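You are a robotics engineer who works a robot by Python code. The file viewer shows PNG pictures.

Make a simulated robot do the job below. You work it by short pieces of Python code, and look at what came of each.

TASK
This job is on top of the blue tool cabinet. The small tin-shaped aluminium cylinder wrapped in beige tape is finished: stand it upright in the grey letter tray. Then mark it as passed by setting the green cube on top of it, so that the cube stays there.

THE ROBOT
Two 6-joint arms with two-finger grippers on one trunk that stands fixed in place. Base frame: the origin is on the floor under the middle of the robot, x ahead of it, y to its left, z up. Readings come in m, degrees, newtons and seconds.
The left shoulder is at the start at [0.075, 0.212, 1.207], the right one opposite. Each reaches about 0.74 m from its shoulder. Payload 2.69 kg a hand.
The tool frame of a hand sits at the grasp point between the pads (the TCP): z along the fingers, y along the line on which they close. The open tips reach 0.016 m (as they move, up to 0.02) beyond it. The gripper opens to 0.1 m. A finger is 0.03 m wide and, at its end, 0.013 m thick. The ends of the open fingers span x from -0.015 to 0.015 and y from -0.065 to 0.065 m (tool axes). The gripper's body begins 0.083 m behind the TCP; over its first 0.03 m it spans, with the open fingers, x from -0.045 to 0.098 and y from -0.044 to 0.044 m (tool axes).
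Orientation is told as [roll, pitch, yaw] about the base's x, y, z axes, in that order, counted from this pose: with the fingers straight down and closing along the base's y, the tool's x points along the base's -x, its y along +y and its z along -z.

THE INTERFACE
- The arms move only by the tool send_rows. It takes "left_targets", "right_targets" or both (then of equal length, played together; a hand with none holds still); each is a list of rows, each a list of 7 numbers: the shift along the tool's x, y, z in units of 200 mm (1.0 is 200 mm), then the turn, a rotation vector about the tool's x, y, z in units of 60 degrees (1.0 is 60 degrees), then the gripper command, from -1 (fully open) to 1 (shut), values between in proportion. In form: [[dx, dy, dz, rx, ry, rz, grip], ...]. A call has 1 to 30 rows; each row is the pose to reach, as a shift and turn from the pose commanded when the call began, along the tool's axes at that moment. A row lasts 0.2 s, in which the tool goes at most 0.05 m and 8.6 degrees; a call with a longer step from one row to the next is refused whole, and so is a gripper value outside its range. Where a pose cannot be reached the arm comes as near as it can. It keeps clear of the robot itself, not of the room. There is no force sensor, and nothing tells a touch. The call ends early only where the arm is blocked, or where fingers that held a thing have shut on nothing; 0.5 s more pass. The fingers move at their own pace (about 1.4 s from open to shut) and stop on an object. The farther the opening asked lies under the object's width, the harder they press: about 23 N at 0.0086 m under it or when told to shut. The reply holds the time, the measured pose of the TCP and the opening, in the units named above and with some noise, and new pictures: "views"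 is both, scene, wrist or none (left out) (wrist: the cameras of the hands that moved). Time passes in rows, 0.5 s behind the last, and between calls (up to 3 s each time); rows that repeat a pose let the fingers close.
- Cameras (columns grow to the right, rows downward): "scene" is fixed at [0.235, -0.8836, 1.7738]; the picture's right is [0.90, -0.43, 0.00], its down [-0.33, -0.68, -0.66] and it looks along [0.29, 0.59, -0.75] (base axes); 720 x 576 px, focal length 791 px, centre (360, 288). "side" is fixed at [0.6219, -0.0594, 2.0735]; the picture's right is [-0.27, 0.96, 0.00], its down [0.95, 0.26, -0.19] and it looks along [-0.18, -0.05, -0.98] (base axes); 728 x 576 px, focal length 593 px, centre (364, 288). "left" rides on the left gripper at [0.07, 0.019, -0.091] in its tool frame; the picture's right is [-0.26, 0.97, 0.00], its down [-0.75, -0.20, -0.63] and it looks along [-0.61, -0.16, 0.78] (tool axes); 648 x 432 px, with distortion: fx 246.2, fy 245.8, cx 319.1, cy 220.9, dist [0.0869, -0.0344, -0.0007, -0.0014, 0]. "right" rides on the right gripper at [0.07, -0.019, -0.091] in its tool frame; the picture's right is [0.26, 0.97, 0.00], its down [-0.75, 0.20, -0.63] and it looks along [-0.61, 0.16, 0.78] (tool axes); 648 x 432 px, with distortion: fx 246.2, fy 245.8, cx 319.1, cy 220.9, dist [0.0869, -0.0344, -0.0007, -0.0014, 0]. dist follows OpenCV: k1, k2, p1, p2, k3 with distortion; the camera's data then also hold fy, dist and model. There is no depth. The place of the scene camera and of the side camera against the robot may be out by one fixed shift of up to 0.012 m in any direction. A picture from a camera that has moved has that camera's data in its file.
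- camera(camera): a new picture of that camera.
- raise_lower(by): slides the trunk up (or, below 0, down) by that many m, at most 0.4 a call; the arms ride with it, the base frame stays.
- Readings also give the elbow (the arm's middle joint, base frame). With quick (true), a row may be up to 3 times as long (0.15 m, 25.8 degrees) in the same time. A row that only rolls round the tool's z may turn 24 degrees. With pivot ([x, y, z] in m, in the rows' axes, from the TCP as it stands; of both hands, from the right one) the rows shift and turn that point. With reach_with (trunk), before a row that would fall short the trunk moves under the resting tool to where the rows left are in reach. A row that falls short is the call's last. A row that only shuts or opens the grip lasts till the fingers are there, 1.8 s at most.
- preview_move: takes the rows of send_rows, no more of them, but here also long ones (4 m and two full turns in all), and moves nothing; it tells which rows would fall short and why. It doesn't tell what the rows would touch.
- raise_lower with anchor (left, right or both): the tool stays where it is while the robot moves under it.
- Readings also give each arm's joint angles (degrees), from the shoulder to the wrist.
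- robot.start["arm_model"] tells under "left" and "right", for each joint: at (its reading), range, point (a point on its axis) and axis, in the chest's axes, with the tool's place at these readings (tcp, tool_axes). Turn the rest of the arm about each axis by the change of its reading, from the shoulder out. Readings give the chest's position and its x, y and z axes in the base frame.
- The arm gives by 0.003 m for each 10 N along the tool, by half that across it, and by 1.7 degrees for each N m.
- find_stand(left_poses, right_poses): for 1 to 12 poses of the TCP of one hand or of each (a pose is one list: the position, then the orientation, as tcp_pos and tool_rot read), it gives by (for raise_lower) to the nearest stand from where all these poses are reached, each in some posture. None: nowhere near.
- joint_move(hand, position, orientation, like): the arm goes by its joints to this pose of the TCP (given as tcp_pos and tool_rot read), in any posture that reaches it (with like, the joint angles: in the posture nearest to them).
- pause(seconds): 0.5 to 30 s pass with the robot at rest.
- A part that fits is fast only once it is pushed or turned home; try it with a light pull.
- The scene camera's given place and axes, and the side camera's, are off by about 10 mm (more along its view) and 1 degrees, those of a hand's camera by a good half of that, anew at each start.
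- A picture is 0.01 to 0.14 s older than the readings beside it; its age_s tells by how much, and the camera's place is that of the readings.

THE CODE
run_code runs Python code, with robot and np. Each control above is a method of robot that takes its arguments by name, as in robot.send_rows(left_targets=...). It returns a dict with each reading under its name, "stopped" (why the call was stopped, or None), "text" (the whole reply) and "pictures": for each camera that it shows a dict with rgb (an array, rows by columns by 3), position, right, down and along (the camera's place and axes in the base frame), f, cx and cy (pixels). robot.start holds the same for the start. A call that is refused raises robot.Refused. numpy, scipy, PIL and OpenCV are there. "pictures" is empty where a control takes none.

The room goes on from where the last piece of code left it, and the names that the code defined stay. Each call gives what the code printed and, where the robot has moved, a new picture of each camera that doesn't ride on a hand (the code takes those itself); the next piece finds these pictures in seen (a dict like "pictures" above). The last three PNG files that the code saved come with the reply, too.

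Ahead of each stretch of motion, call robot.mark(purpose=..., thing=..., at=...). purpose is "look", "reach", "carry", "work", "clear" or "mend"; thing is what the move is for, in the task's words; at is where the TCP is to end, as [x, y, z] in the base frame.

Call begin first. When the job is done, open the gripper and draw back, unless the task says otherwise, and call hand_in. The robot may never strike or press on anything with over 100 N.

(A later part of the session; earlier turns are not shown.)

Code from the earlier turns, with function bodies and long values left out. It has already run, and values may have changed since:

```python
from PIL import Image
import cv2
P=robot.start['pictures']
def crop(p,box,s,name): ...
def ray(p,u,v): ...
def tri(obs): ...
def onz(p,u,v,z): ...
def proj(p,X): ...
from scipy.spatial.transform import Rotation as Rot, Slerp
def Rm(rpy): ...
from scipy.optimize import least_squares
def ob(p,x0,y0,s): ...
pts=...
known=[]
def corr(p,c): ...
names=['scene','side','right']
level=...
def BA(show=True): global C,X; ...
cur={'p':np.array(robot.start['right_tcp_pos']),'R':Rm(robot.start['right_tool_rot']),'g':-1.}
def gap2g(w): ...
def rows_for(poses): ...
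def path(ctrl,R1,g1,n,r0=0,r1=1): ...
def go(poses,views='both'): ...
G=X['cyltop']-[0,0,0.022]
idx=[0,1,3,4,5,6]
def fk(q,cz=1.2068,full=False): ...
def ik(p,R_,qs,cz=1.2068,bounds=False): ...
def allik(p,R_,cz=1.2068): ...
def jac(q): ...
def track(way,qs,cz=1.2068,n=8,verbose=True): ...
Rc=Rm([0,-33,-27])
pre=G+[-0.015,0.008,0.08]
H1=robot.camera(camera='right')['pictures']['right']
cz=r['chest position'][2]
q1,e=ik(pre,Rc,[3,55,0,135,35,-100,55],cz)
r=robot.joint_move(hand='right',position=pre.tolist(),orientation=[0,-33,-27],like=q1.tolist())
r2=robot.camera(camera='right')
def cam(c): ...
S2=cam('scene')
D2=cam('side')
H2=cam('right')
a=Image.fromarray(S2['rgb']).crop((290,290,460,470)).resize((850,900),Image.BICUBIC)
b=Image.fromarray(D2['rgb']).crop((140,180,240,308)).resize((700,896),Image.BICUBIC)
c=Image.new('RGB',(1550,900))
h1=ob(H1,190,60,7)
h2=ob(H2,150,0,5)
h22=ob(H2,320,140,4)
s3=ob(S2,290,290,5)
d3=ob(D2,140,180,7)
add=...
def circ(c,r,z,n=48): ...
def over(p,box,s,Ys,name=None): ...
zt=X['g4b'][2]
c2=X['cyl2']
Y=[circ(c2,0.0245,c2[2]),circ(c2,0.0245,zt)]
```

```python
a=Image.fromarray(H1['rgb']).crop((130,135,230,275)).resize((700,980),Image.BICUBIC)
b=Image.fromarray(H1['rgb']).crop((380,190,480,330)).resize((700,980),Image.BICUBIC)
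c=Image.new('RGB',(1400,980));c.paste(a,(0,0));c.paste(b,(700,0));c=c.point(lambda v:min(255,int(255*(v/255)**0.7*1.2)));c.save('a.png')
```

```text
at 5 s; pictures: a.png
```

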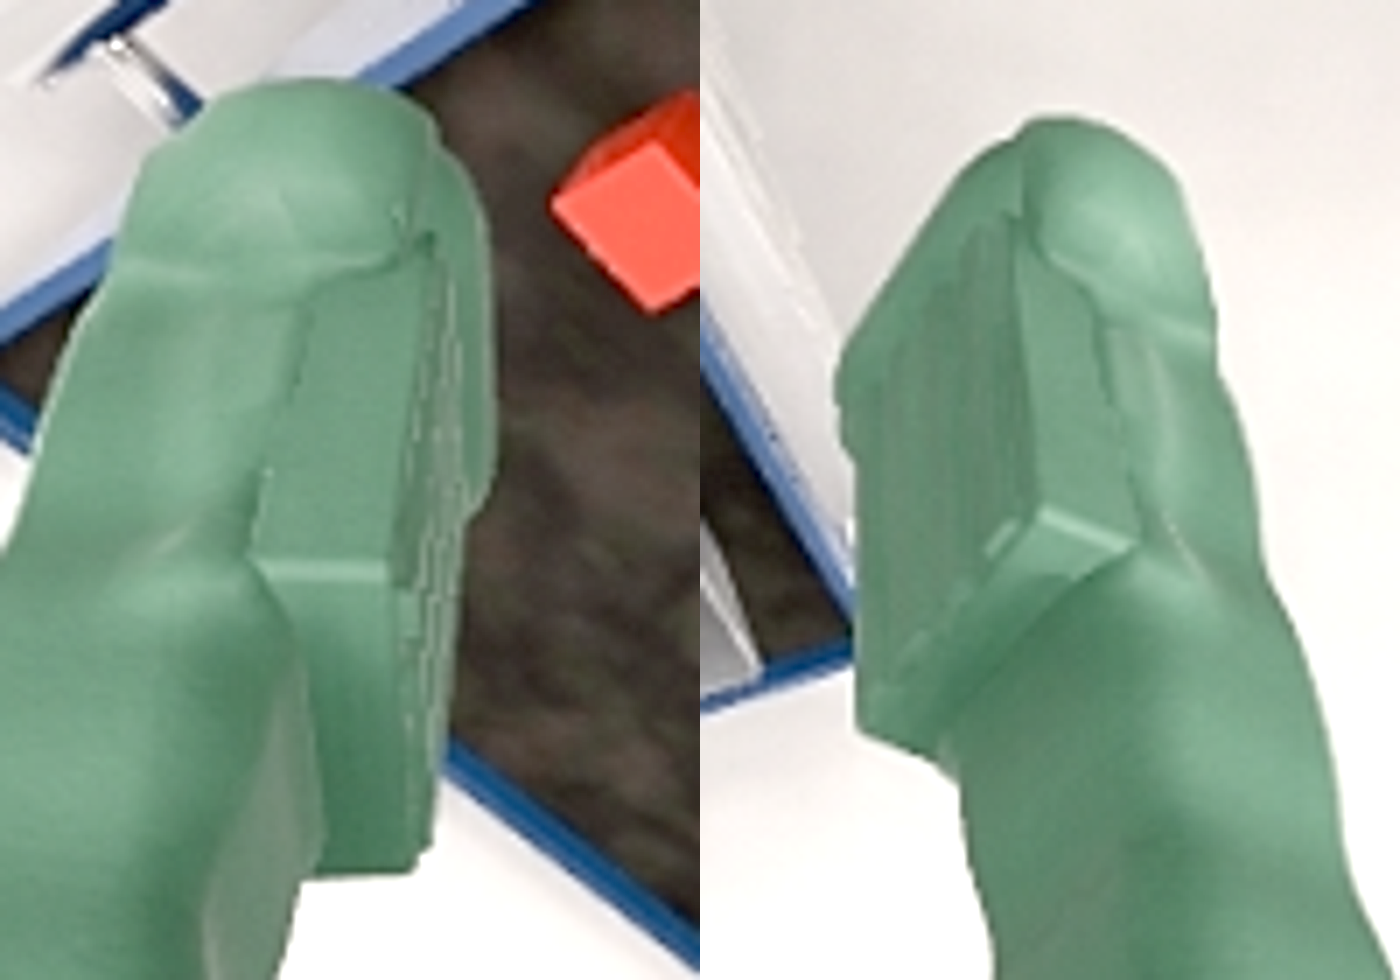

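```python
HT=dict(P['right']);HT['position']=np.array([0.07,-0.0188,-0.091])
a15=np.radians(15);t39=np.radians(39)
HT['right']=np.array([np.sin(a15),np.cos(a15),0]);HT['along']=np.array([-np.sin(t39)*np.cos(a15),np.sin(t39)*np.sin(a15),np.cos(t39)]);HT['down']=np.cross(HT['along'],HT['right']);print(HT['down'])
fl_=ob(HT,130,135,7);fr_=ob(HT,280,190,7)
pad=[(fl_(388,572),1,-1,0),(fr_(1038,514),1,1,0),(fl_(416,874),-1,-1,0),(fr_(856,730),-1,1,0),(fl_(432,238),1,-1,1),(fr_(1016,215),1,1,1)]
def BA(show=True):
    global C,X,PP
    keys=list(pts);hp=list({id(o[0]):o[0] for k in keys for o in pts[k] if o[0]['name']=='right'})
    n0=22+6*len(hp)
    x0=np.r_[np.zeros(18),0.01,0.0505,-0.018,0.005,np.zeros(6*len(hp)),np.concatenate([tri([(corr(p,C),u,v) for p,u,v in pts[k]])[0] for k in keys])]
    def un(x): return {n:x[6*i:6*i+6] for i,n in enumerate(names)},{k:x[n0+3*i:n0+3+3*i] for i,k in enumerate(keys)}
    def f(x,res=None):
        c,X=un(x);r=[];cache={}
        def cc(p):
            if id(p) not in cache:
                q=corr(p,c)
                if id(p) in hp: j=22+6*hp.index(id(p));q=corr(q,{'right':x[j:j+6]})
                cache[id(p)]=q
            return cache[id(p)]
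        for k in keys:
            for p,u,v in pts[k]:
                e=proj(cc(p),X[k])[0]-[u,v];r+=list(e/0.5)
                if res is not None: res.setdefault(k,[]).append(round(float(np.linalg.norm(e)),1))
        for (p,u,v),Y,s in known: r+=list((proj(cc(p),Y)[0]-[u,v])/s)
        for (p,u,v),sx,sy,j in pad:
            e=proj(cc(p),np.array([sx*x[18],sy*x[19],x[20+j]]))[0]-[u,v];r+=list(e/0.9)
            if res is not None: res.setdefault('pad',[]).append(e.round(1))
        r.append((x[19]-0.0505)/0.0005)
        for j in range(len(hp)): r+=list(x[22+6*j:25+6*j]/0.0007)+list(np.degrees(x[25+6*j:28+6*j])/0.08)
        for n in names:
            s=(0.004,0.4) if n=='right' else (0.009,0.7)
            r+=list(c[n][:3]/s[0])+list(np.degrees(c[n][3:])/s[1])
        for L in level:
            z=np.array([X[k][2] for k in L]); r+=list((z-z.mean())/0.0005)
        return np.array(r)
    s=least_squares(f,x0,x_scale=0.01,loss='soft_l1',f_scale=2)
    C,X=un(s.x);sd=np.sqrt(np.diag(np.linalg.inv(s.jac.T@s.jac)));_,S=un(sd);res={};f(s.x,res)
    print('cost',s.cost,len(s.fun),s.x[18:22],res['pad'])
    for n in names: print(n,C[n][:3],np.degrees(C[n][3:]))
    for k in keys:
        if show is True or k in show: print(k,X[k],S[k],res[k])
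BA()
```

```text
[-0.7507  0.2011 -0.6293]
cost 132.40064849001055 268 [ 0.0122  0.0494 -0.0122  0.0157] [array([-1. , -2.2]), array([ 1.9, -1.3]), array([-1.5, -0.2]), array([0.9, 0.4]), array([19. ,  7.3]), array([-14.6,   0.4])]
scene [-0.0092  0.0124 -0.0097] [ 1.2807 -0.4849 -0.7133]
side [ 0.0056 -0.0135 -0.0025] [-0.2697 -0.2358 -0.4271]
right [ 0.0026 -0.0102  0.0012] [-0.127   0.5972 -0.0143]
cyltop [ 0.4193 -0.4257  1.0406] [0.0014 0.001  0.0024] [0.3, 0.1, 0.1, 0.4]
tab [ 0.4576 -0.448   1.0249] [0.0015 0.0011 0.0026] [0.1, 0.4, 0.2, 0.3]
g1 [ 0.4159 -0.4957  0.9923] [0.0013 0.001  0.0025] [0.4, 0.3, 0.3, 0.6, 0.3]
g2 [ 0.4393 -0.5271  0.9927] [0.0013 0.0012 0.0025] [0.4, 0.5, 0.5, 0.3, 0.4]
g3 [ 0.407  -0.5509  0.9929] [0.0013 0.0012 0.0025] [0.4, 0.4, 0.1, 0.5, 0.2]
g4 [ 0.3837 -0.5192  0.9925] [0.0013 0.0011 0.0025] [0.3, 0.2, 0.2, 0.4, 0.1]
g4b [ 0.3835 -0.52    0.9538] [0.0014 0.0012 0.0027] [0.3, 0.4, 0.1]
g1b [ 0.415  -0.4952  0.954 ] [0.0014 0.0011 0.0027] [0.3, 0.5, 0.4, 0.3]
r1 [ 0.5001 -0.5507  0.9924] [0.0015 0.0014 0.0025] [0.2, 0.3, 0.4, 0.3, 0.6]
r2 [ 0.5286 -0.5785  0.9926] [0.0015 0.0015 0.0025] [0.6, 0.4, 0.2, 0.2, 0.5]
r3 [ 0.5002 -0.6066  0.9927] [0.0015 0.0016 0.0025] [0.3, 0.5, 0.3, 0.5]
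r4 [ 0.4721 -0.5786  0.9922] [0.0014 0.0014 0.0025] [0.5, 0.4, 0.6, 0.5]
r4b [ 0.4721 -0.5785  0.954 ] [0.0014 0.0014 0.0027] [0.2, 0.1, 0.1, 0.1]
r1b [ 0.5    -0.5506  0.9539] [0.0016 0.0015 0.0027] [0.1, 0.2, 0.0, 0.2]
cab [ 0.3054 -0.4832  0.962 ] [0.0014 0.001  0.0028] [0.7, 0.3, 0.8, 0.1]
cab2 [0.7899 0.0078 0.9618] [0.0035 0.0028 0.0029] [0.3, 0.3, 0.1]
t1 [ 0.5721 -0.267   1.018 ] [0.002  0.0015 0.0024] [0.3, 0.2, 0.5, 0.1]
t2 [ 0.7534 -0.0896  1.0176] [0.003  0.0024 0.0025] [0.5, 0.5, 0.6, 0.4]
t4 [ 0.8147 -0.515   1.0177] [0.0027 0.0022 0.0024] [0.5, 0.4, 0.6, 0.3]
t5 [ 0.8353 -0.4964  1.0179] [0.0028 0.0022 0.0025] [0.2, 0.2, 0.3]
t6 [ 0.9784 -0.3565  1.0181] [0.0036 0.0026 0.0025] [0.4, 0.3]
spot [ 0.842  -0.3215  0.9541] [0.0031 0.0022 0.0029] [0.5, 0.5]
spot2 [ 0.7597 -0.1555  0.9546] [0.003  0.0023 0.0029] [0.6, 0.5]
fl [ 0.9874 -0.3365  0.959 ] [0.0037 0.0026 0.0029] [0.2, 0.4, 0.5]
cyl2 [ 0.4788 -0.4515  1.0405] [0.0015 0.0011 0.0024] [0.1, 0.1, 0.1]
tab2 [ 0.5168 -0.4739  1.0247] [0.0016 0.0013 0.0026] [0.1, 0.2]
at 5 s; pictures: none, as the robot has not moved
```

```python
def BA(show=True):
    global C,X,PP
    keys=list(pts);hp=list({id(o[0]):o[0] for k in keys for o in pts[k] if o[0]['name']=='right'})
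    n0=24+6*len(hp)
    x0=np.r_[np.zeros(18),0.01,0.01,0.047,0.052,-0.018,0.005,np.zeros(6*len(hp)),np.concatenate([tri([(corr(p,C),u,v) for p,u,v in pts[k]])[0] for k in keys])]
    def un(x): return {n:x[6*i:6*i+6] for i,n in enumerate(names)},{k:x[n0+3*i:n0+3+3*i] for i,k in enumerate(keys)}
    def f(x,res=None):
        c,X=un(x);r=[];cache={}
        def cc(p):
            if id(p) not in cache:
                q=corr(p,c)
                if id(p) in hp: j=24+6*hp.index(id(p));q=corr(q,{'right':x[j:j+6]})
                cache[id(p)]=q
            return cache[id(p)]
        for k in keys:
            for p,u,v in pts[k]:
                e=proj(cc(p),X[k])[0]-[u,v];r+=list(e/0.5)
                if res is not None: res.setdefault(k,[]).append(round(float(np.linalg.norm(e)),1))
        for (p,u,v),Y,s in known: r+=list((proj(cc(p),Y)[0]-[u,v])/s)
        for (p,u,v),sx,sy,j in pad:
            e=proj(cc(p),np.array([sx*x[18+j],sy*x[20+j],x[22+j]]))[0]-[u,v];r+=list(e/0.9)
            if res is not None: res.setdefault('pad',[]).append(e.round(1))
        r.append((x[20]+(x[21]-x[20])*(-x[22])/(x[23]-x[22])-0.0503)/0.002);r.append((x[18]-x[19])/0.001)
        for j in range(len(hp)): r+=list(x[24+6*j:27+6*j]/0.0007)+list(np.degrees(x[27+6*j:30+6*j])/0.08)
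        for n in names:
            s=(0.004,0.4) if n=='right' else (0.009,0.7)
            r+=list(c[n][:3]/s[0])+list(np.degrees(c[n][3:])/s[1])
        for L in level:
            z=np.array([X[k][2] for k in L]); r+=list((z-z.mean())/0.0005)
        return np.array(r)
    s=least_squares(f,x0,x_scale=0.01,loss='soft_l1',f_scale=2)
    C,X=un(s.x);sd=np.sqrt(np.diag(np.linalg.inv(s.jac.T@s.jac)));_,S=un(sd);res={};f(s.x,res)
    print('cost',s.cost,len(s.fun),s.x[18:24],res['pad'])
    for n in names: print(n,C[n][:3],np.degrees(C[n][3:]))
    for k in keys:
        if show is True or k in show: print(k,X[k],S[k],res[k])
BA()
```

```text
cost 35.17403110680003 269 [ 0.0105  0.0111  0.0434  0.0517 -0.022   0.0052] [array([0.4, 0.1]), array([ 0. , -0.4]), array([-0.2,  0.1]), array([0.4, 0.2]), array([-0.3, -0.2]), array([-0.6,  0.3])]
scene [-0.0082  0.0074  0.0003] [ 1.2563 -0.2851 -0.5663]
side [-0.0003 -0.0111  0.0066] [-0.3039 -0.2534 -0.1925]
right [ 0.0028 -0.0022  0.0054] [-0.0458  0.3813  0.1038]
cyltop [ 0.424  -0.4255  1.0478] [0.0015 0.0009 0.0024] [0.2, 0.1, 0.1, 0.3]
tab [ 0.4616 -0.4477  1.0324] [0.0015 0.001  0.0025] [0.1, 0.4, 0.2, 0.2]
g1 [ 0.4204 -0.4945  1.0004] [0.0014 0.001  0.0025] [0.4, 0.3, 0.2, 0.6, 0.3]
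g2 [ 0.4433 -0.5255  1.0008] [0.0014 0.0011 0.0025] [0.5, 0.5, 0.6, 0.3, 0.5]
g3 [ 0.4114 -0.5488  1.0009] [0.0014 0.0012 0.0025] [0.5, 0.4, 0.1, 0.5, 0.2]
g4 [ 0.3886 -0.5175  1.0006] [0.0014 0.001  0.0025] [0.2, 0.2, 0.2, 0.4, 0.1]
g4b [ 0.3884 -0.5183  0.9624] [0.0015 0.0011 0.0027] [0.4, 0.5, 0.1]
g1b [ 0.4195 -0.4941  0.9626] [0.0015 0.001  0.0027] [0.3, 0.5, 0.5, 0.3]
r1 [ 0.503  -0.5489  1.0004] [0.0015 0.0013 0.0025] [0.2, 0.3, 0.4, 0.4, 0.6]
r2 [ 0.531  -0.5764  1.0006] [0.0015 0.0014 0.0025] [0.6, 0.4, 0.2, 0.3, 0.4]
r3 [ 0.5029 -0.604   1.0007] [0.0015 0.0015 0.0025] [0.3, 0.5, 0.2, 0.4]
r4 [ 0.4754 -0.5763  1.0002] [0.0014 0.0014 0.0025] [0.5, 0.4, 0.5, 0.5]
r4b [ 0.4754 -0.5763  0.9626] [0.0015 0.0014 0.0027] [0.2, 0.1, 0.1, 0.1]
r1b [ 0.503  -0.5489  0.9624] [0.0016 0.0014 0.0027] [0.1, 0.2, 0.0, 0.2]
cab [ 0.3117 -0.4817  0.9702] [0.0016 0.0009 0.0028] [0.8, 0.4, 0.7, 0.2]
cab2 [ 0.7906 -0.0005  0.9698] [0.0033 0.0029 0.0029] [0.2, 0.3, 0.2]
t1 [ 0.575  -0.2701  1.0256] [0.0019 0.0014 0.0024] [0.3, 0.2, 0.5, 0.1]
t2 [ 0.7541 -0.0963  1.0251] [0.0028 0.0025 0.0025] [0.5, 0.5, 0.6, 0.3]
t4 [ 0.8128 -0.5151  1.0253] [0.0026 0.0019 0.0025] [0.5, 0.4, 0.6, 0.2]
t5 [ 0.8332 -0.4969  1.0255] [0.0027 0.002  0.0025] [0.2, 0.2, 0.3]
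t6 [ 0.9747 -0.3598  1.0257] [0.0035 0.0024 0.0025] [0.4, 0.4]
spot [ 0.8406 -0.3248  0.9626] [0.0029 0.0021 0.003 ] [0.5, 0.5]
spot2 [ 0.7601 -0.1611  0.9631] [0.0028 0.0023 0.003 ] [0.6, 0.5]
fl [ 0.9837 -0.3402  0.9674] [0.0036 0.0024 0.003 ] [0.1, 0.4, 0.5]
cyl2 [ 0.4824 -0.4513  1.0478] [0.0015 0.0009 0.0023] [0.1, 0.1, 0.2]
tab2 [ 0.5198 -0.4735  1.0321] [0.0016 0.0012 0.0026] [0.1, 0.2]
at 5 s; pictures: none, as the robot has not moved
```

```python
G=np.array([0.482,-0.451,1.023])
ps=path([G-0.045*Rc[:,2],G],Rc,gap2g(0.084),8)
print(robot.preview_move(right_targets=rows_for(ps))['text'])
robot.mark(purpose='reach',thing='aluminium cylinder wrapped in beige tape',at=G.tolist())
r=go(ps,'wrist');H3=cam('right')
c2=X['cyl2'];zt=0.961
over(H3,(0,0,648,432),2,[circ(c2,0.026,c2[2]),circ(c2,0.026,zt)],'a.png');
```

```text
every row is in reach
None [0.4815, -0.4514, 1.0239] [-0.2, -33.1, -26.9] 0.0833 [11.5, 36.5, 0.0, 105.3, 18.9, -86.9, 36.5] [0.0003, 0.0009, 1.3259] cmd [ 0.482 -0.451  1.023]
at 7 s; pictures: scene, side, a.png
```

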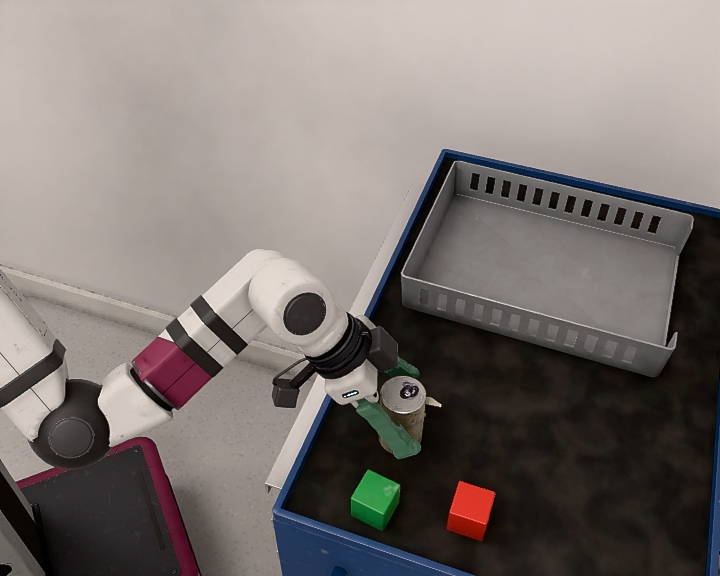

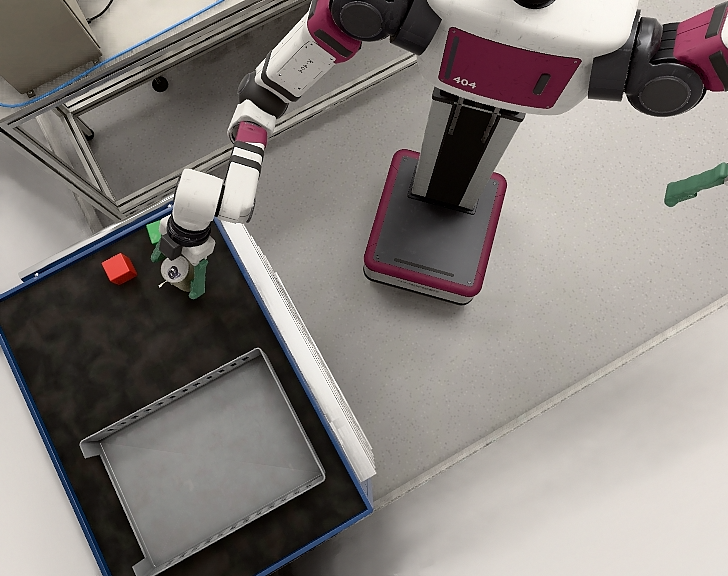

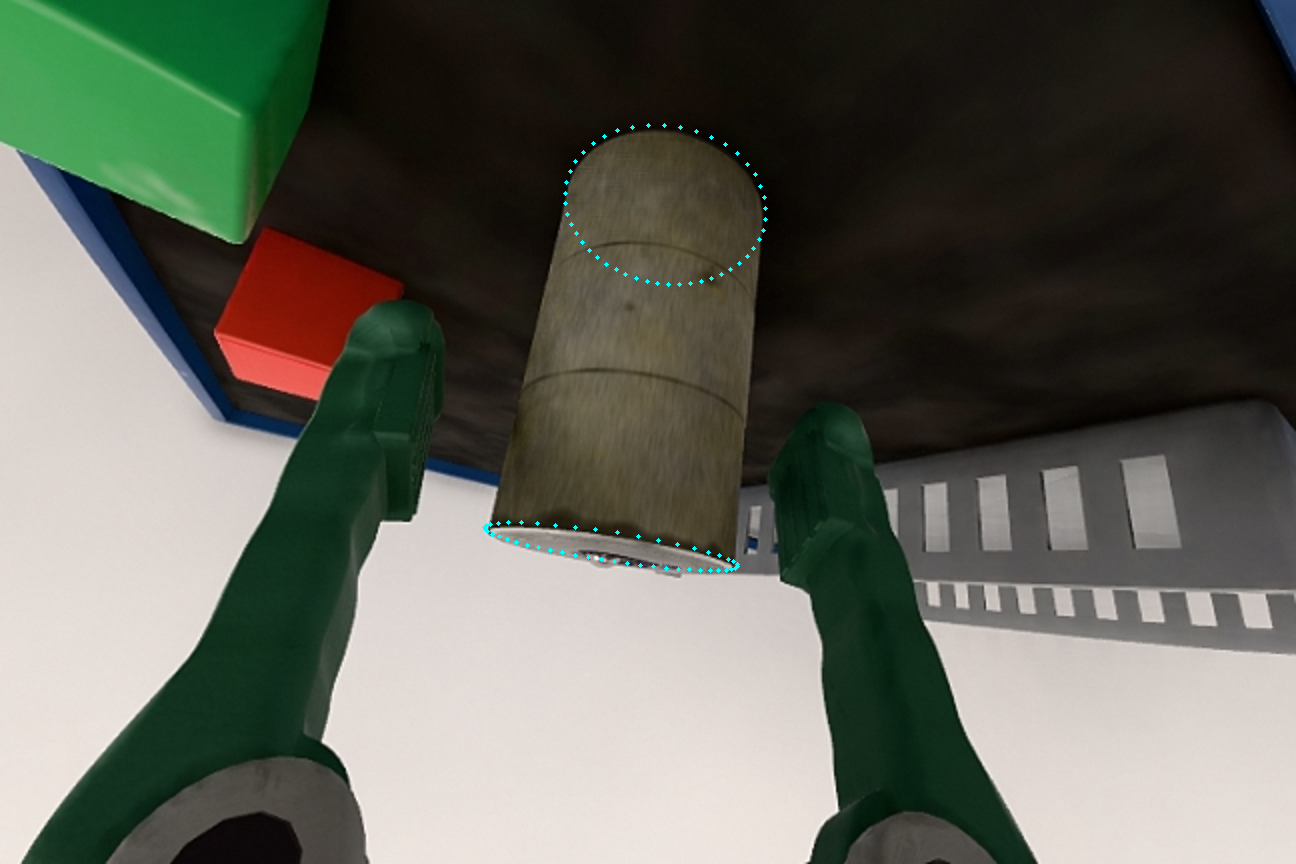

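```python
crop(H3,(235,240,385,305),9,'b.png')
r=go([(G,Rc,1.0)],'wrist');H4=cam('right')
over(H4,(200,50,440,310),4,[circ(c2,0.026,c2[2]),circ(c2,0.026,zt)],'a.png');
```

```text
None [0.4815, -0.4514, 1.0236] [-0.3, -33.1, -26.9] 0.0507 [11.5, 36.5, 0.0, 105.2, 18.8, -86.8, 36.4] [0.0003, 0.001, 1.3259] cmd [ 0.482 -0.451  1.023]
at 9 s; pictures: scene, side, b.png, a.png
```

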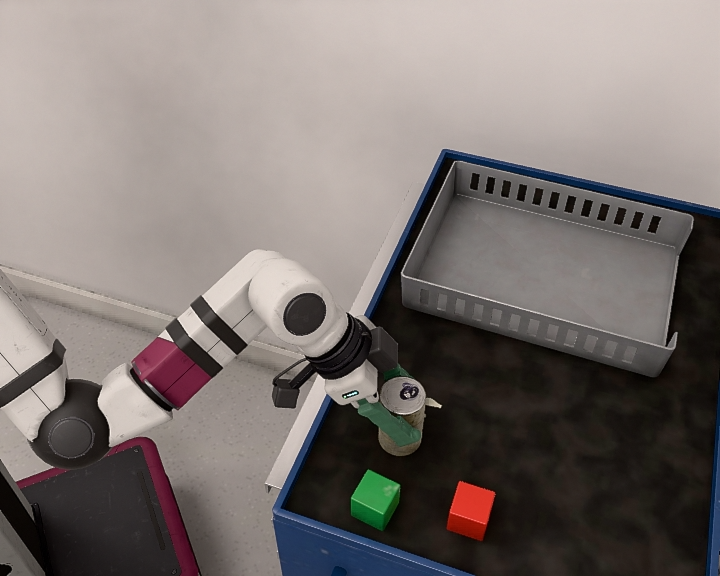

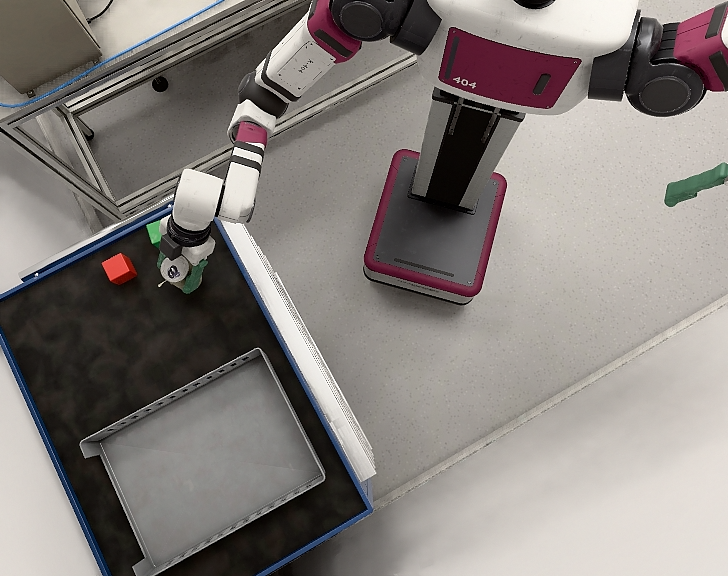

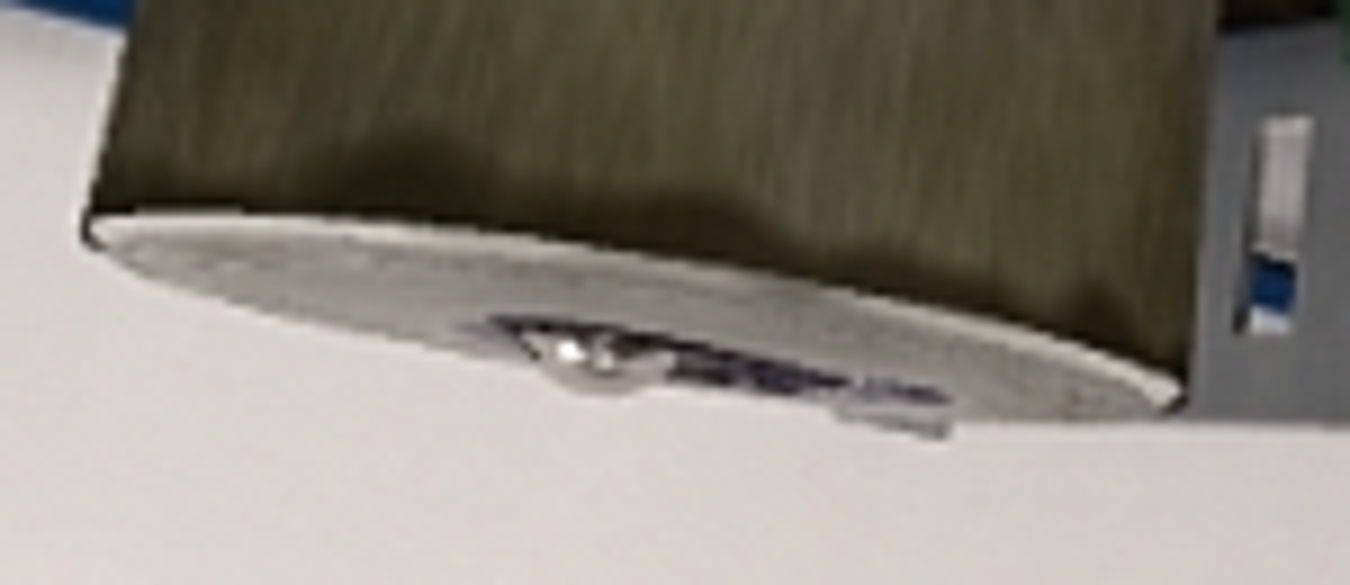

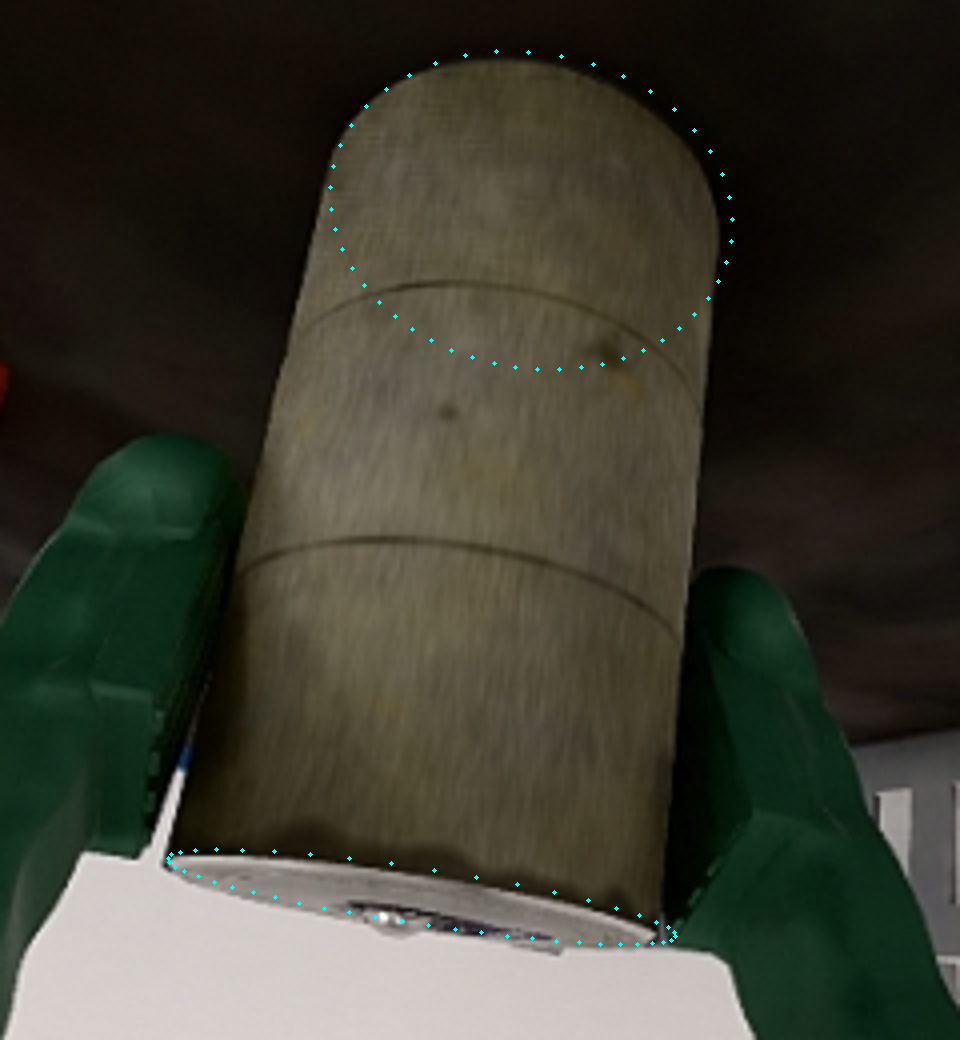

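```python
from scipy.ndimage import gaussian_filter1d
def poly(way,R1,g1,n,r0=0,r1=1,sm=0.018,g0=0,gend=0.7):
    cp=np.array([cur['p']]+[np.array(c,float) for c in way]);L=np.r_[0,np.cumsum(np.linalg.norm(np.diff(cp,axis=0),axis=1))]
    s=np.linspace(0,L[-1],500);B=np.c_[[np.interp(s,L,cp[:,j]) for j in range(3)]].T
    E=np.vstack([2*B[0]-B[:0:-1],B,2*B[-1]-B[-2::-1]]);B=gaussian_filter1d(E,sm/(s[1]),axis=0)[499:999]
    L=np.r_[0,np.cumsum(np.linalg.norm(np.diff(B,axis=0),axis=1))];L/=L[-1]
    sl=Slerp([0,1],Rot.from_matrix([cur['R'],R1]));out=[]
    for i in range(1,n+1):
        t=i/n;s=0.25*t+0.75*(3*t*t-2*t**3)
        p=np.array([np.interp(s,L,B[:,j]) for j in range(3)]);a=float(np.clip((s-r0)/(r1-r0),0,1))
        out.append((p,sl(a).as_matrix(),cur['g']+(g1-cur['g'])*float(np.clip((s-g0)/(gend-g0),0,1))))
    return out
def chk(ps,q):
    for p,R_,g in ps:
        q,e=ik(p,R_,q,cz);print(p,'wall',round((p[0]-.575)*.717+(p[1]+.27)*.697,3),q[idx].round(0),round(e,4),round(jac(q),3))
Rp=Rm([0,-33,-8]);PL=np.array([0.676,-0.275,G[2]+0.003])
ps=poly([G+[0.005,0,0.04],[0.55,-0.385,1.122],[0.665,-0.285,1.125],PL+[0,0,0.06],PL+[0,0,0.02]],Rp,1.0,18,0.08,0.85,sm=0.015)
chk(ps,r['right_joint angles'])
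t=robot.preview_move(right_targets=rows_for(ps+[(PL,Rp,1.0)]))['text'];print(t)
if t.startswith('every row'):
    robot.mark(purpose='carry',thing='aluminium cylinder wrapped in beige tape',at=PL.tolist())
    r=go(ps,'wrist');H5=cam('right');S5=cam('scene');D5=cam('side')
    p=np.array(r['right_tcp_pos']);Y=[circ(p,0.026,p[2]+0.0245),circ(p,0.026,p[2]-0.0625)]
    over(H5,(0,0,648,432),2,Y,'a.png');over(S5,(380,170,540,340),6,Y,'b.png')
```

```text
[ 0.483  -0.451   1.0306] wall -0.192 [ 12.  38. 106.  20. -88.  37.] 0.0 -0.083
[ 0.4848 -0.4506  1.0427] wall -0.191 [ 13.  39. 107.  21. -89.  38.] 0.0 -0.08
[ 0.4888 -0.4481  1.0582] wall -0.186 [ 15.  40. 108.  23. -92.  38.] 0.0 -0.077
[ 0.4982 -0.4392  1.0728] wall -0.173 [ 17.  40. 108.  23. -95.  37.] 0.0 -0.076
[ 0.5111 -0.4258  1.0855] wall -0.154 [ 21.  38. 108.  23. -98.  35.] 0.0 -0.077
[ 0.5255 -0.4107  1.099 ] wall -0.134 [  25.   35.  106.   21. -100.   33.] 0.0 -0.078
[ 0.5412 -0.3944  1.113 ] wall -0.111 [  30.   33.  104.   20. -103.   31.] 0.0 -0.08
[ 0.5602 -0.3763  1.1214] wall -0.085 [  34.   29.  100.   17. -103.   28.] 0.0 -0.084
[ 0.5814 -0.3577  1.1228] wall -0.056 [  38.   26.   95.   14. -102.   25.] 0.0 -0.091
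[ 0.6028 -0.3391  1.1234] wall -0.028 [ 42.  22.  89.  12. -99.  23.] 0.0 -0.098
[ 0.6237 -0.3209  1.1239] wall -0.001 [ 46.  20.  83.  10. -96.  21.] 0.0 -0.102
[ 0.6438 -0.3035  1.1243] wall 0.026 [ 50.  17.  76.   9. -93.  19.] 0.0 -0.096
[ 0.6619 -0.2877  1.1195] wall 0.05 [ 53.  16.  69.   8. -89.  18.] 0.0 -0.086
[ 0.6712 -0.2793  1.1011] wall 0.062 [ 54.  14.  64.   7. -84.  16.] 0.0 -0.08
[ 0.6749 -0.276   1.0821] wall 0.067 [ 53.  13.  60.   6. -80.  16.] 0.0 -0.075
[ 0.6758 -0.2752  1.0659] wall 0.069 [ 52.  12.  58.   6. -77.  16.] 0.0 -0.073
[ 0.676  -0.275   1.0536] wall 0.069 [ 52.  12.  56.   5. -74.  16.] 0.0 -0.071
[ 0.676 -0.275  1.046] wall 0.069 [ 52.  12.  55.   5. -73.  16.] 0.0 -0.069
every row is in reach
None [0.6779, -0.2745, 1.0476] [0.3, -33.2, -8.4] 0.0507 [51.9, 11.6, 0.0, 54.3, 5.1, -72.8, 16.6] [0.0027, -0.0003, 1.3255] cmd [ 0.676 -0.275  1.046]
at 13 s; pictures: scene, side, a.png, b.png
```

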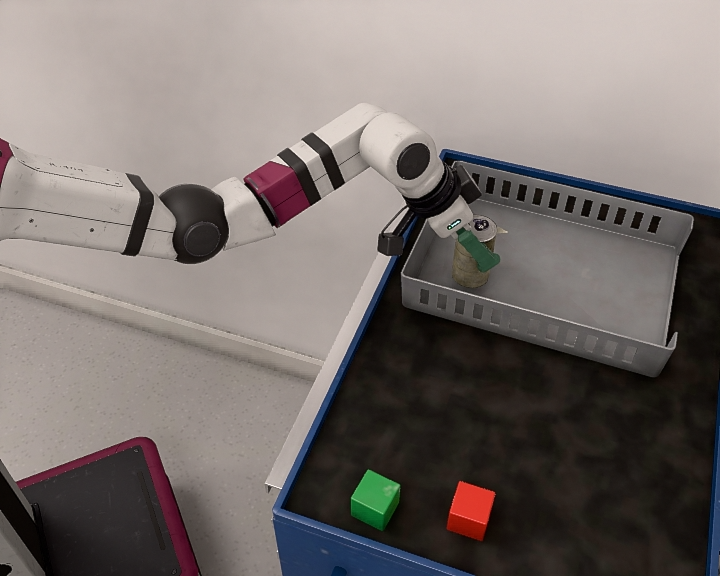

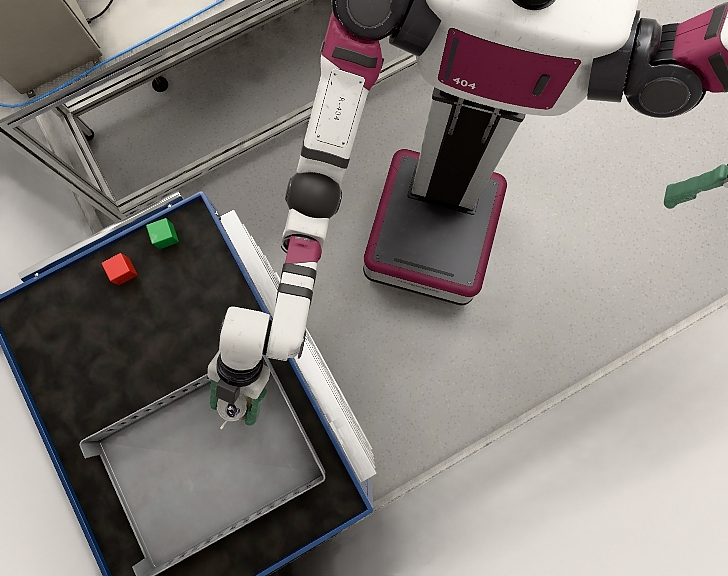

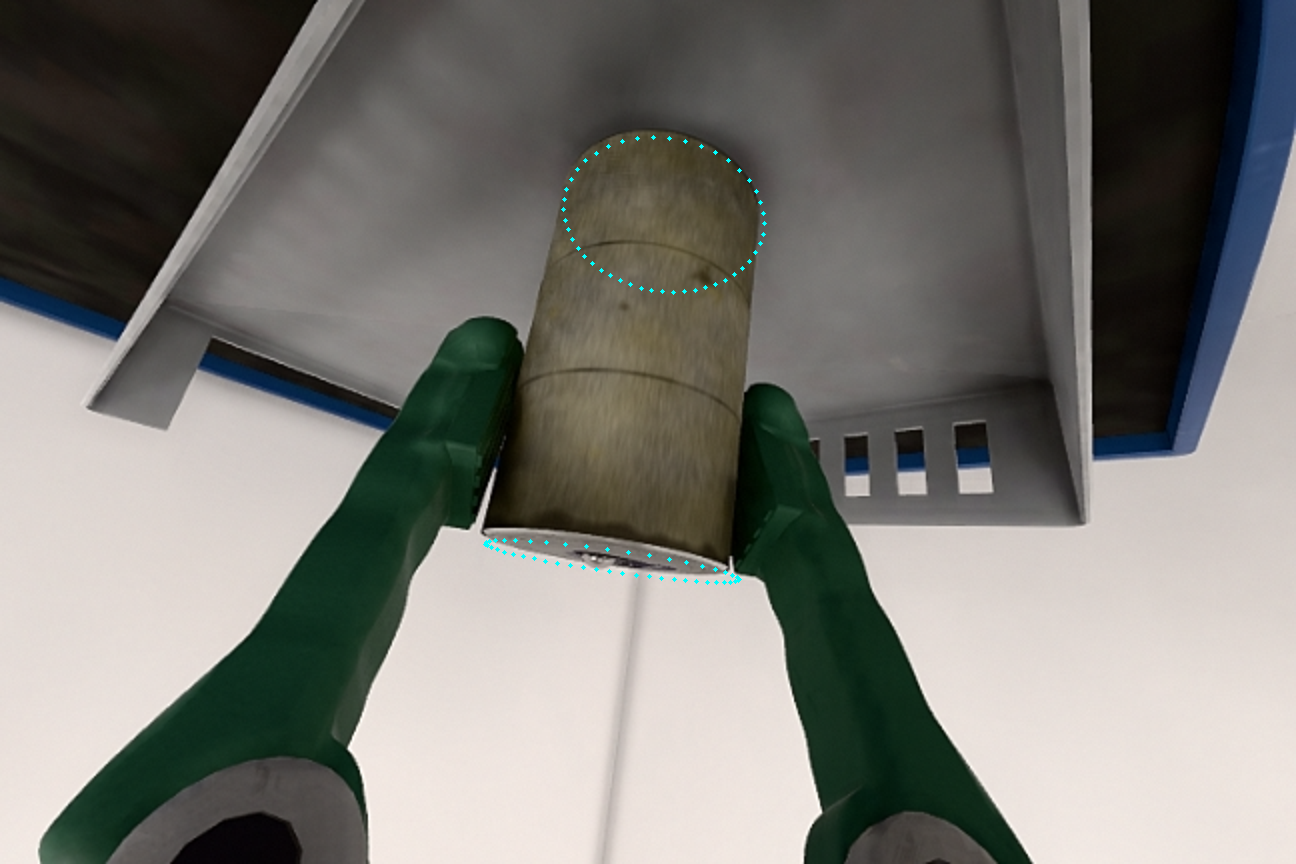

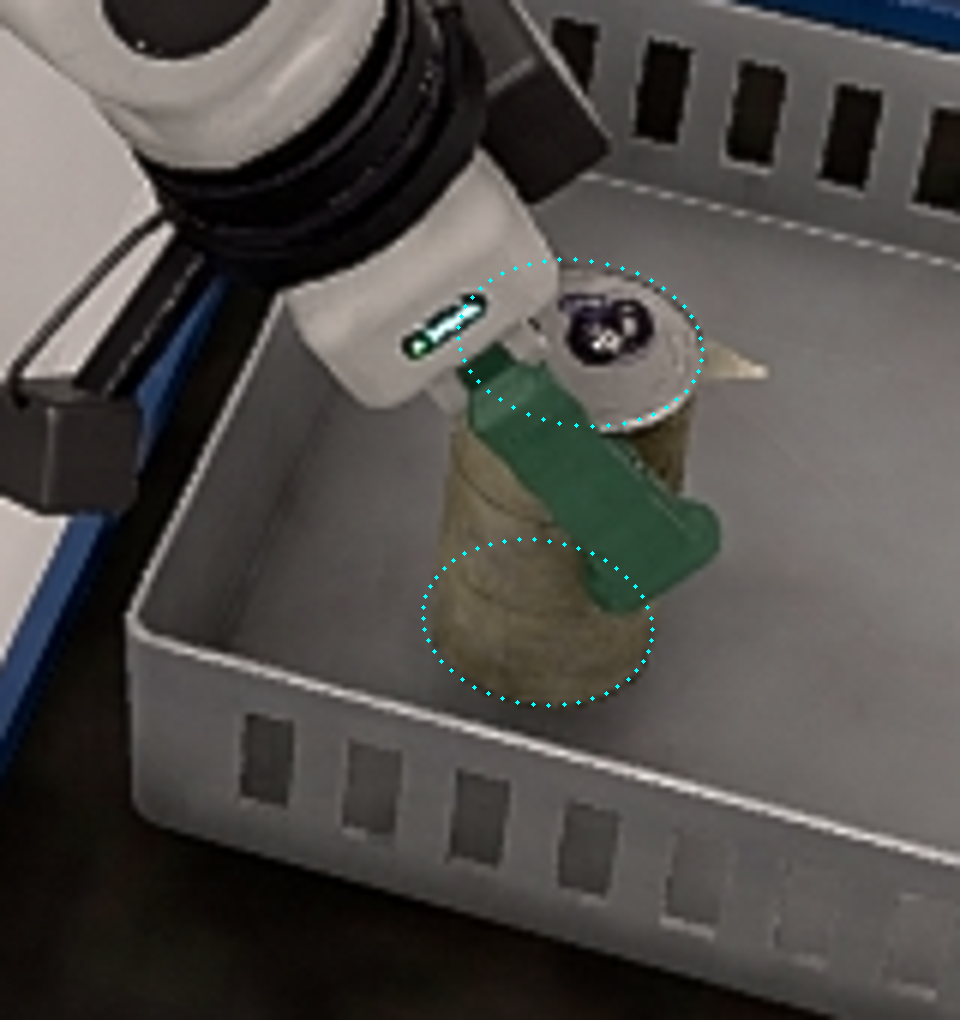

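```python
PL=np.array([0.676,-0.275,1.025])
r=go([(PL+[0,0,d],Rp,1.0) for d in (0.013,0.006,0.002,0)],'wrist');H6=cam('right');S6=cam('scene')
a=np.hstack([H5['rgb'][50:310,200:440],H6['rgb'][50:310,200:440]]);Image.fromarray(a).resize((1440,780),Image.BICUBIC).save('a.png')
a=np.hstack([S5['rgb'][200:320,420:520],S6['rgb'][200:320,420:520]]);Image.fromarray(a).resize((1400,840),Image.BICUBIC).save('b.png')
def shift(A,B,box,m=14):
    g=lambda p:cv2.cvtColor(p['rgb'],cv2.COLOR_RGB2GRAY).astype(np.float32)
    t=cv2.resize(g(A)[box[1]:box[3],box[0]:box[2]],None,fx=5,fy=5,interpolation=cv2.INTER_CUBIC);s=cv2.resize(g(B)[box[1]-m:box[3]+m,box[0]-m:box[2]+m],None,fx=5,fy=5,interpolation=cv2.INTER_CUBIC)
    _,v,_,l=cv2.minMaxLoc(cv2.matchTemplate(s,t,cv2.TM_CCOEFF_NORMED));return np.array(l)/5-m,round(v,2)
print('in hand',shift(H5,H6,(260,250,350,280)),shift(H5,H6,(300,112,370,160)))
print('scene',shift(S5,S6,(470,215,497,242)),proj(corr(S5,C),PL+[0,0,0.024])-proj(corr(S5,C),PL+[0,0,0.045]))
```

```text
None [0.677, -0.2758, 1.0292] [0.1, -33.2, -8.2] 0.0507 [50.9, 11.1, 0.0, 51.9, 4.5, -69.2, 16.4] [-0.0002, -0.0001, 1.3264] cmd [ 0.676 -0.275  1.025]
in hand (array([-0.2,  0. ]), 1.0) (array([0., 0.]), 0.89)
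scene (array([-2.8, 11. ]), 0.91) [[-1.77   11.7501]]
at 14 s; pictures: scene, side, a.png, b.png
```

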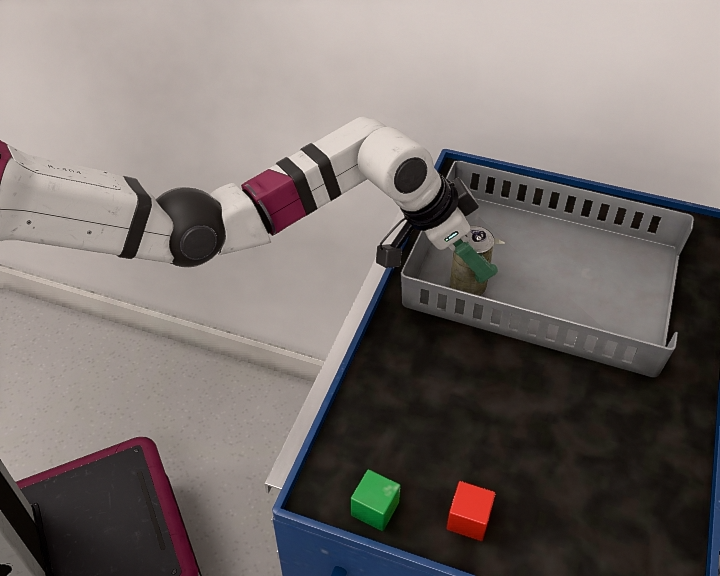

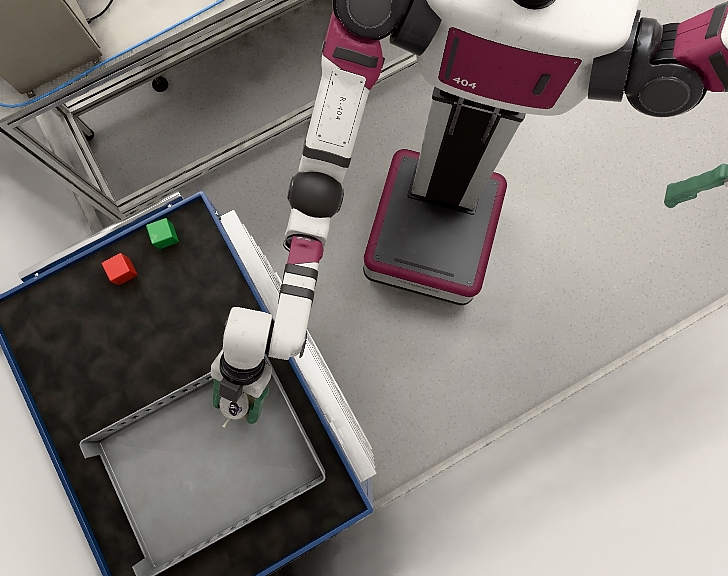

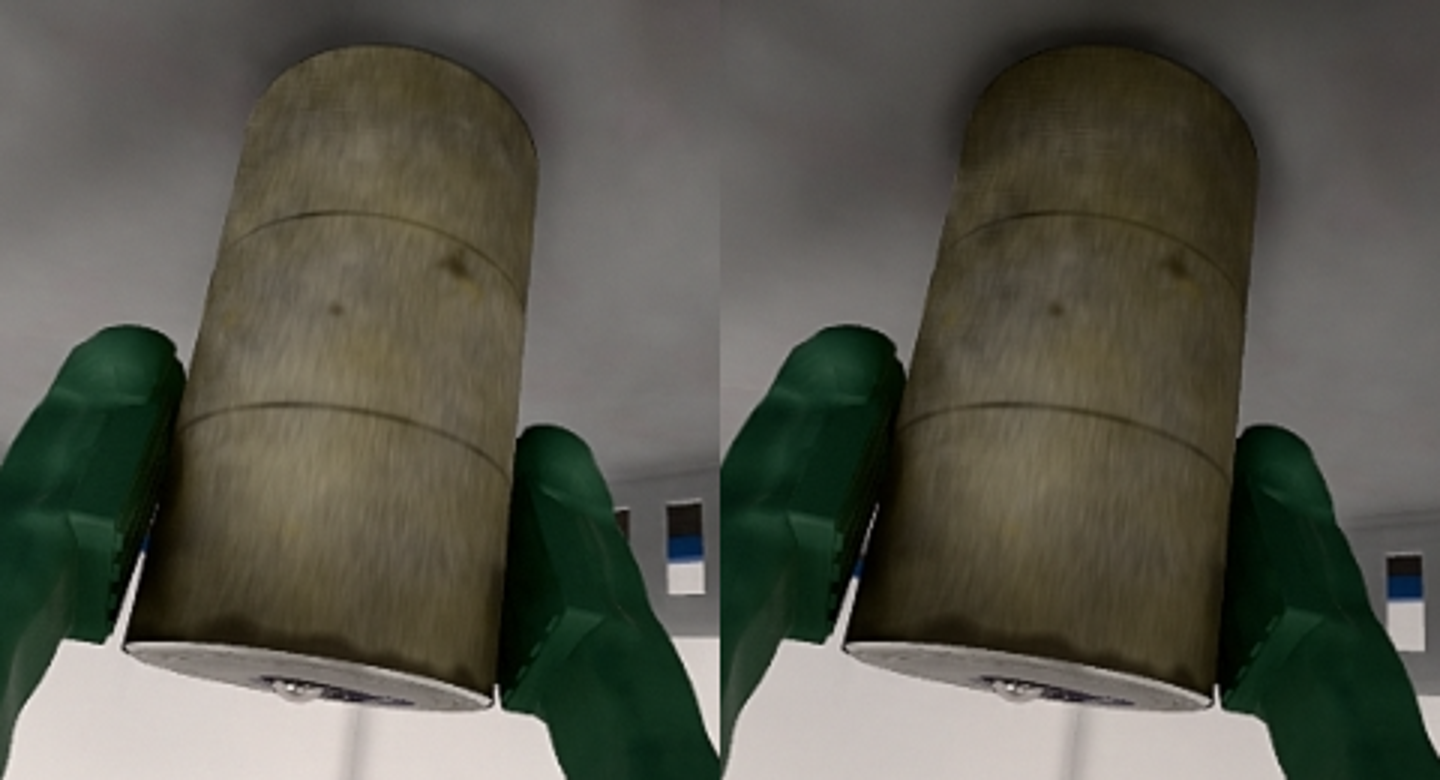

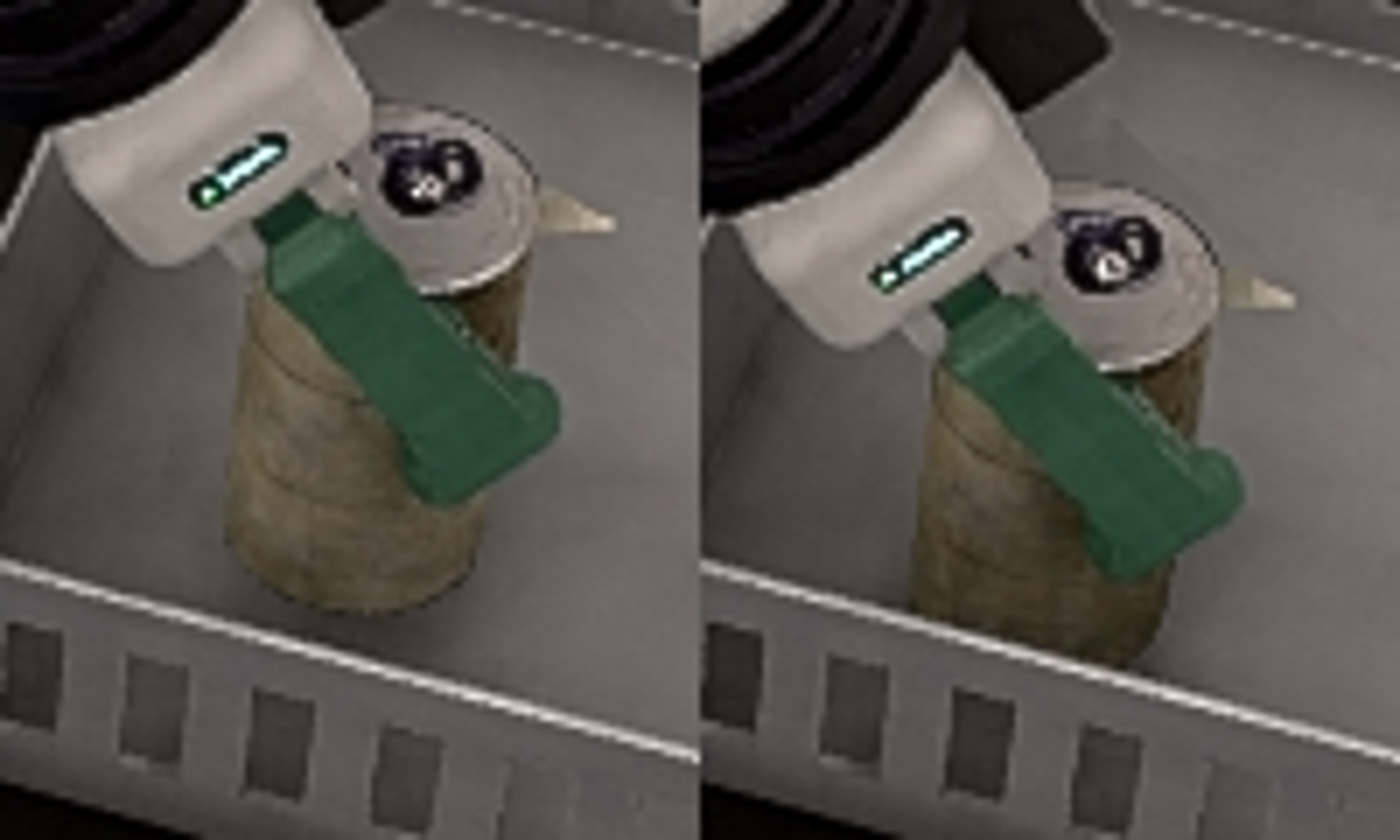

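```python
PL2=PL-[0,0,0.001]
robot.mark(purpose='clear',thing='aluminium cylinder wrapped in beige tape',at=PL2.tolist())
r=go([(PL2,Rp,1.0),(PL2,Rp,gap2g(0.076))],'wrist');H7=cam('right');S7=cam('scene');D7=cam('side')
print('in hand',shift(H6,H7,(260,250,350,280)),shift(H6,H7,(300,112,370,160)))
print('scene',shift(S6,S7,(474,229,497,250)))
Image.fromarray(H7['rgb']).resize((1296,864),Image.BICUBIC).save('a.png')
K=np.mean([X[k] for k in('g1','g2','g3','g4')],axis=0)
e=(X['g2']-X['g1']+X['g3']-X['g4']);e2=(X['g1']-X['g4']+X['g2']-X['g3']);print(K,np.degrees(np.arctan2(e[1],e[0])),np.degrees(np.arctan2(e2[1],e2[0]))-90)
Rk=Rm([0,-33,-53.7]);KG=np.array([K[0],K[1],0.989])
Kpre=KG-0.05*Rk[:,2]+[0,0,0.01]
ps=poly([PL+[-0.012,0.002,0.05],PL+[-0.04,0.003,0.08],[0.44,-0.44,1.085],Kpre],Rk,gap2g(0.076),20,0.2,0.95,sm=0.015)
chk(ps,r['right_joint angles']);print(robot.preview_move(right_targets=rows_for(ps+[(KG,Rk,0)]))['text'])
```

```text
None [0.6766, -0.2751, 1.0247] [0.1, -33.2, -8.2] 0.0754 [51.1, 11.0, 0.0, 50.6, 4.4, -68.1, 16.4] [-0.0007, 0.0001, 1.3264] cmd [ 0.676 -0.275  1.024]
in hand (array([ 2.2, 11.6]), 0.88) (array([-0.6,  7.4]), 0.98)
scene (array([0., 0.]), 0.97)
[ 0.4159 -0.5216  1.0006] -53.7264836263089 -53.94989099752286
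[ 0.6742 -0.2747  1.0315] wall 0.068 [ 51.  11.  53.   5. -71.  16.] 0.0 -0.068
[ 0.6714 -0.2742  1.0432] wall 0.066 [ 50.  11.  57.   5. -74.  16.] 0.0 -0.073
[ 0.6674 -0.2736  1.0586] wall 0.064 [ 50.  12.  61.   5. -78.  17.] 0.0 -0.079
[ 0.6598 -0.273   1.0762] wall 0.059 [ 49.  12.  67.   5. -83.  17.] 0.0 -0.087
[ 0.6457 -0.2733  1.0933] wall 0.048 [ 48.  13.  74.   6. -89.  17.] 0.0 -0.097
[ 0.6255 -0.2819  1.1028] wall 0.028 [ 45.  13.  82.   5. -94.  19.] 0.0 -0.105
[ 0.605  -0.2986  1.1018] wall 0.002 [ 41.  15.  88.   4. -98.  22.] 0.0 -0.1
[ 0.5838 -0.3168  1.0997] wall -0.026 [  38.   16.   94.    4. -101.   25.] 0.0 -0.095
[ 0.5619 -0.3355  1.0974] wall -0.055 [  34.   18.   99.    4. -103.   28.] 0.0 -0.089
[ 0.5396 -0.3546  1.0952] wall -0.084 [  31.   21.  104.    5. -105.   32.] 0.0 -0.083
[ 0.5173 -0.3737  1.0929] wall -0.114 [  27.   23.  108.    5. -107.   36.] 0.0 -0.077
[ 0.4954 -0.3925  1.0907] wall -0.143 [  24.   27.  112.    7. -109.   41.] 0.0 -0.071
[ 0.4742 -0.4107  1.0885] wall -0.17 [  20.   30.  115.    9. -110.   46.] 0.0 -0.066
[ 0.4542 -0.428   1.0861] wall -0.197 [  16.   34.  118.   12. -110.   51.] 0.0 -0.061
[ 0.4376 -0.445   1.08  ] wall -0.22 [  13.   38.  119.   14. -109.   56.] 0.0 -0.059
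[ 0.426  -0.4608  1.0696] wall -0.24 [   9.   40.  119.   15. -106.   59.] 0.0 -0.059
[ 0.4168 -0.4744  1.0596] wall -0.256 [   7.   42.  118.   15. -104.   62.] 0.0 -0.061
[ 0.4092 -0.4857  1.0513] wall -0.269 [   5.   43.  117.   15. -102.   64.] 0.0 -0.062
[ 0.4035 -0.4942  1.045 ] wall -0.279 [  3.  45. 116.  17. -99.  65.] 0.0 -0.063
[ 0.3998 -0.4996  1.0409] wall -0.286 [  1.  46. 116.  17. -97.  66.] 0.0 -0.063
every row is in reach
at 16 s; pictures: scene, side, a.png
```

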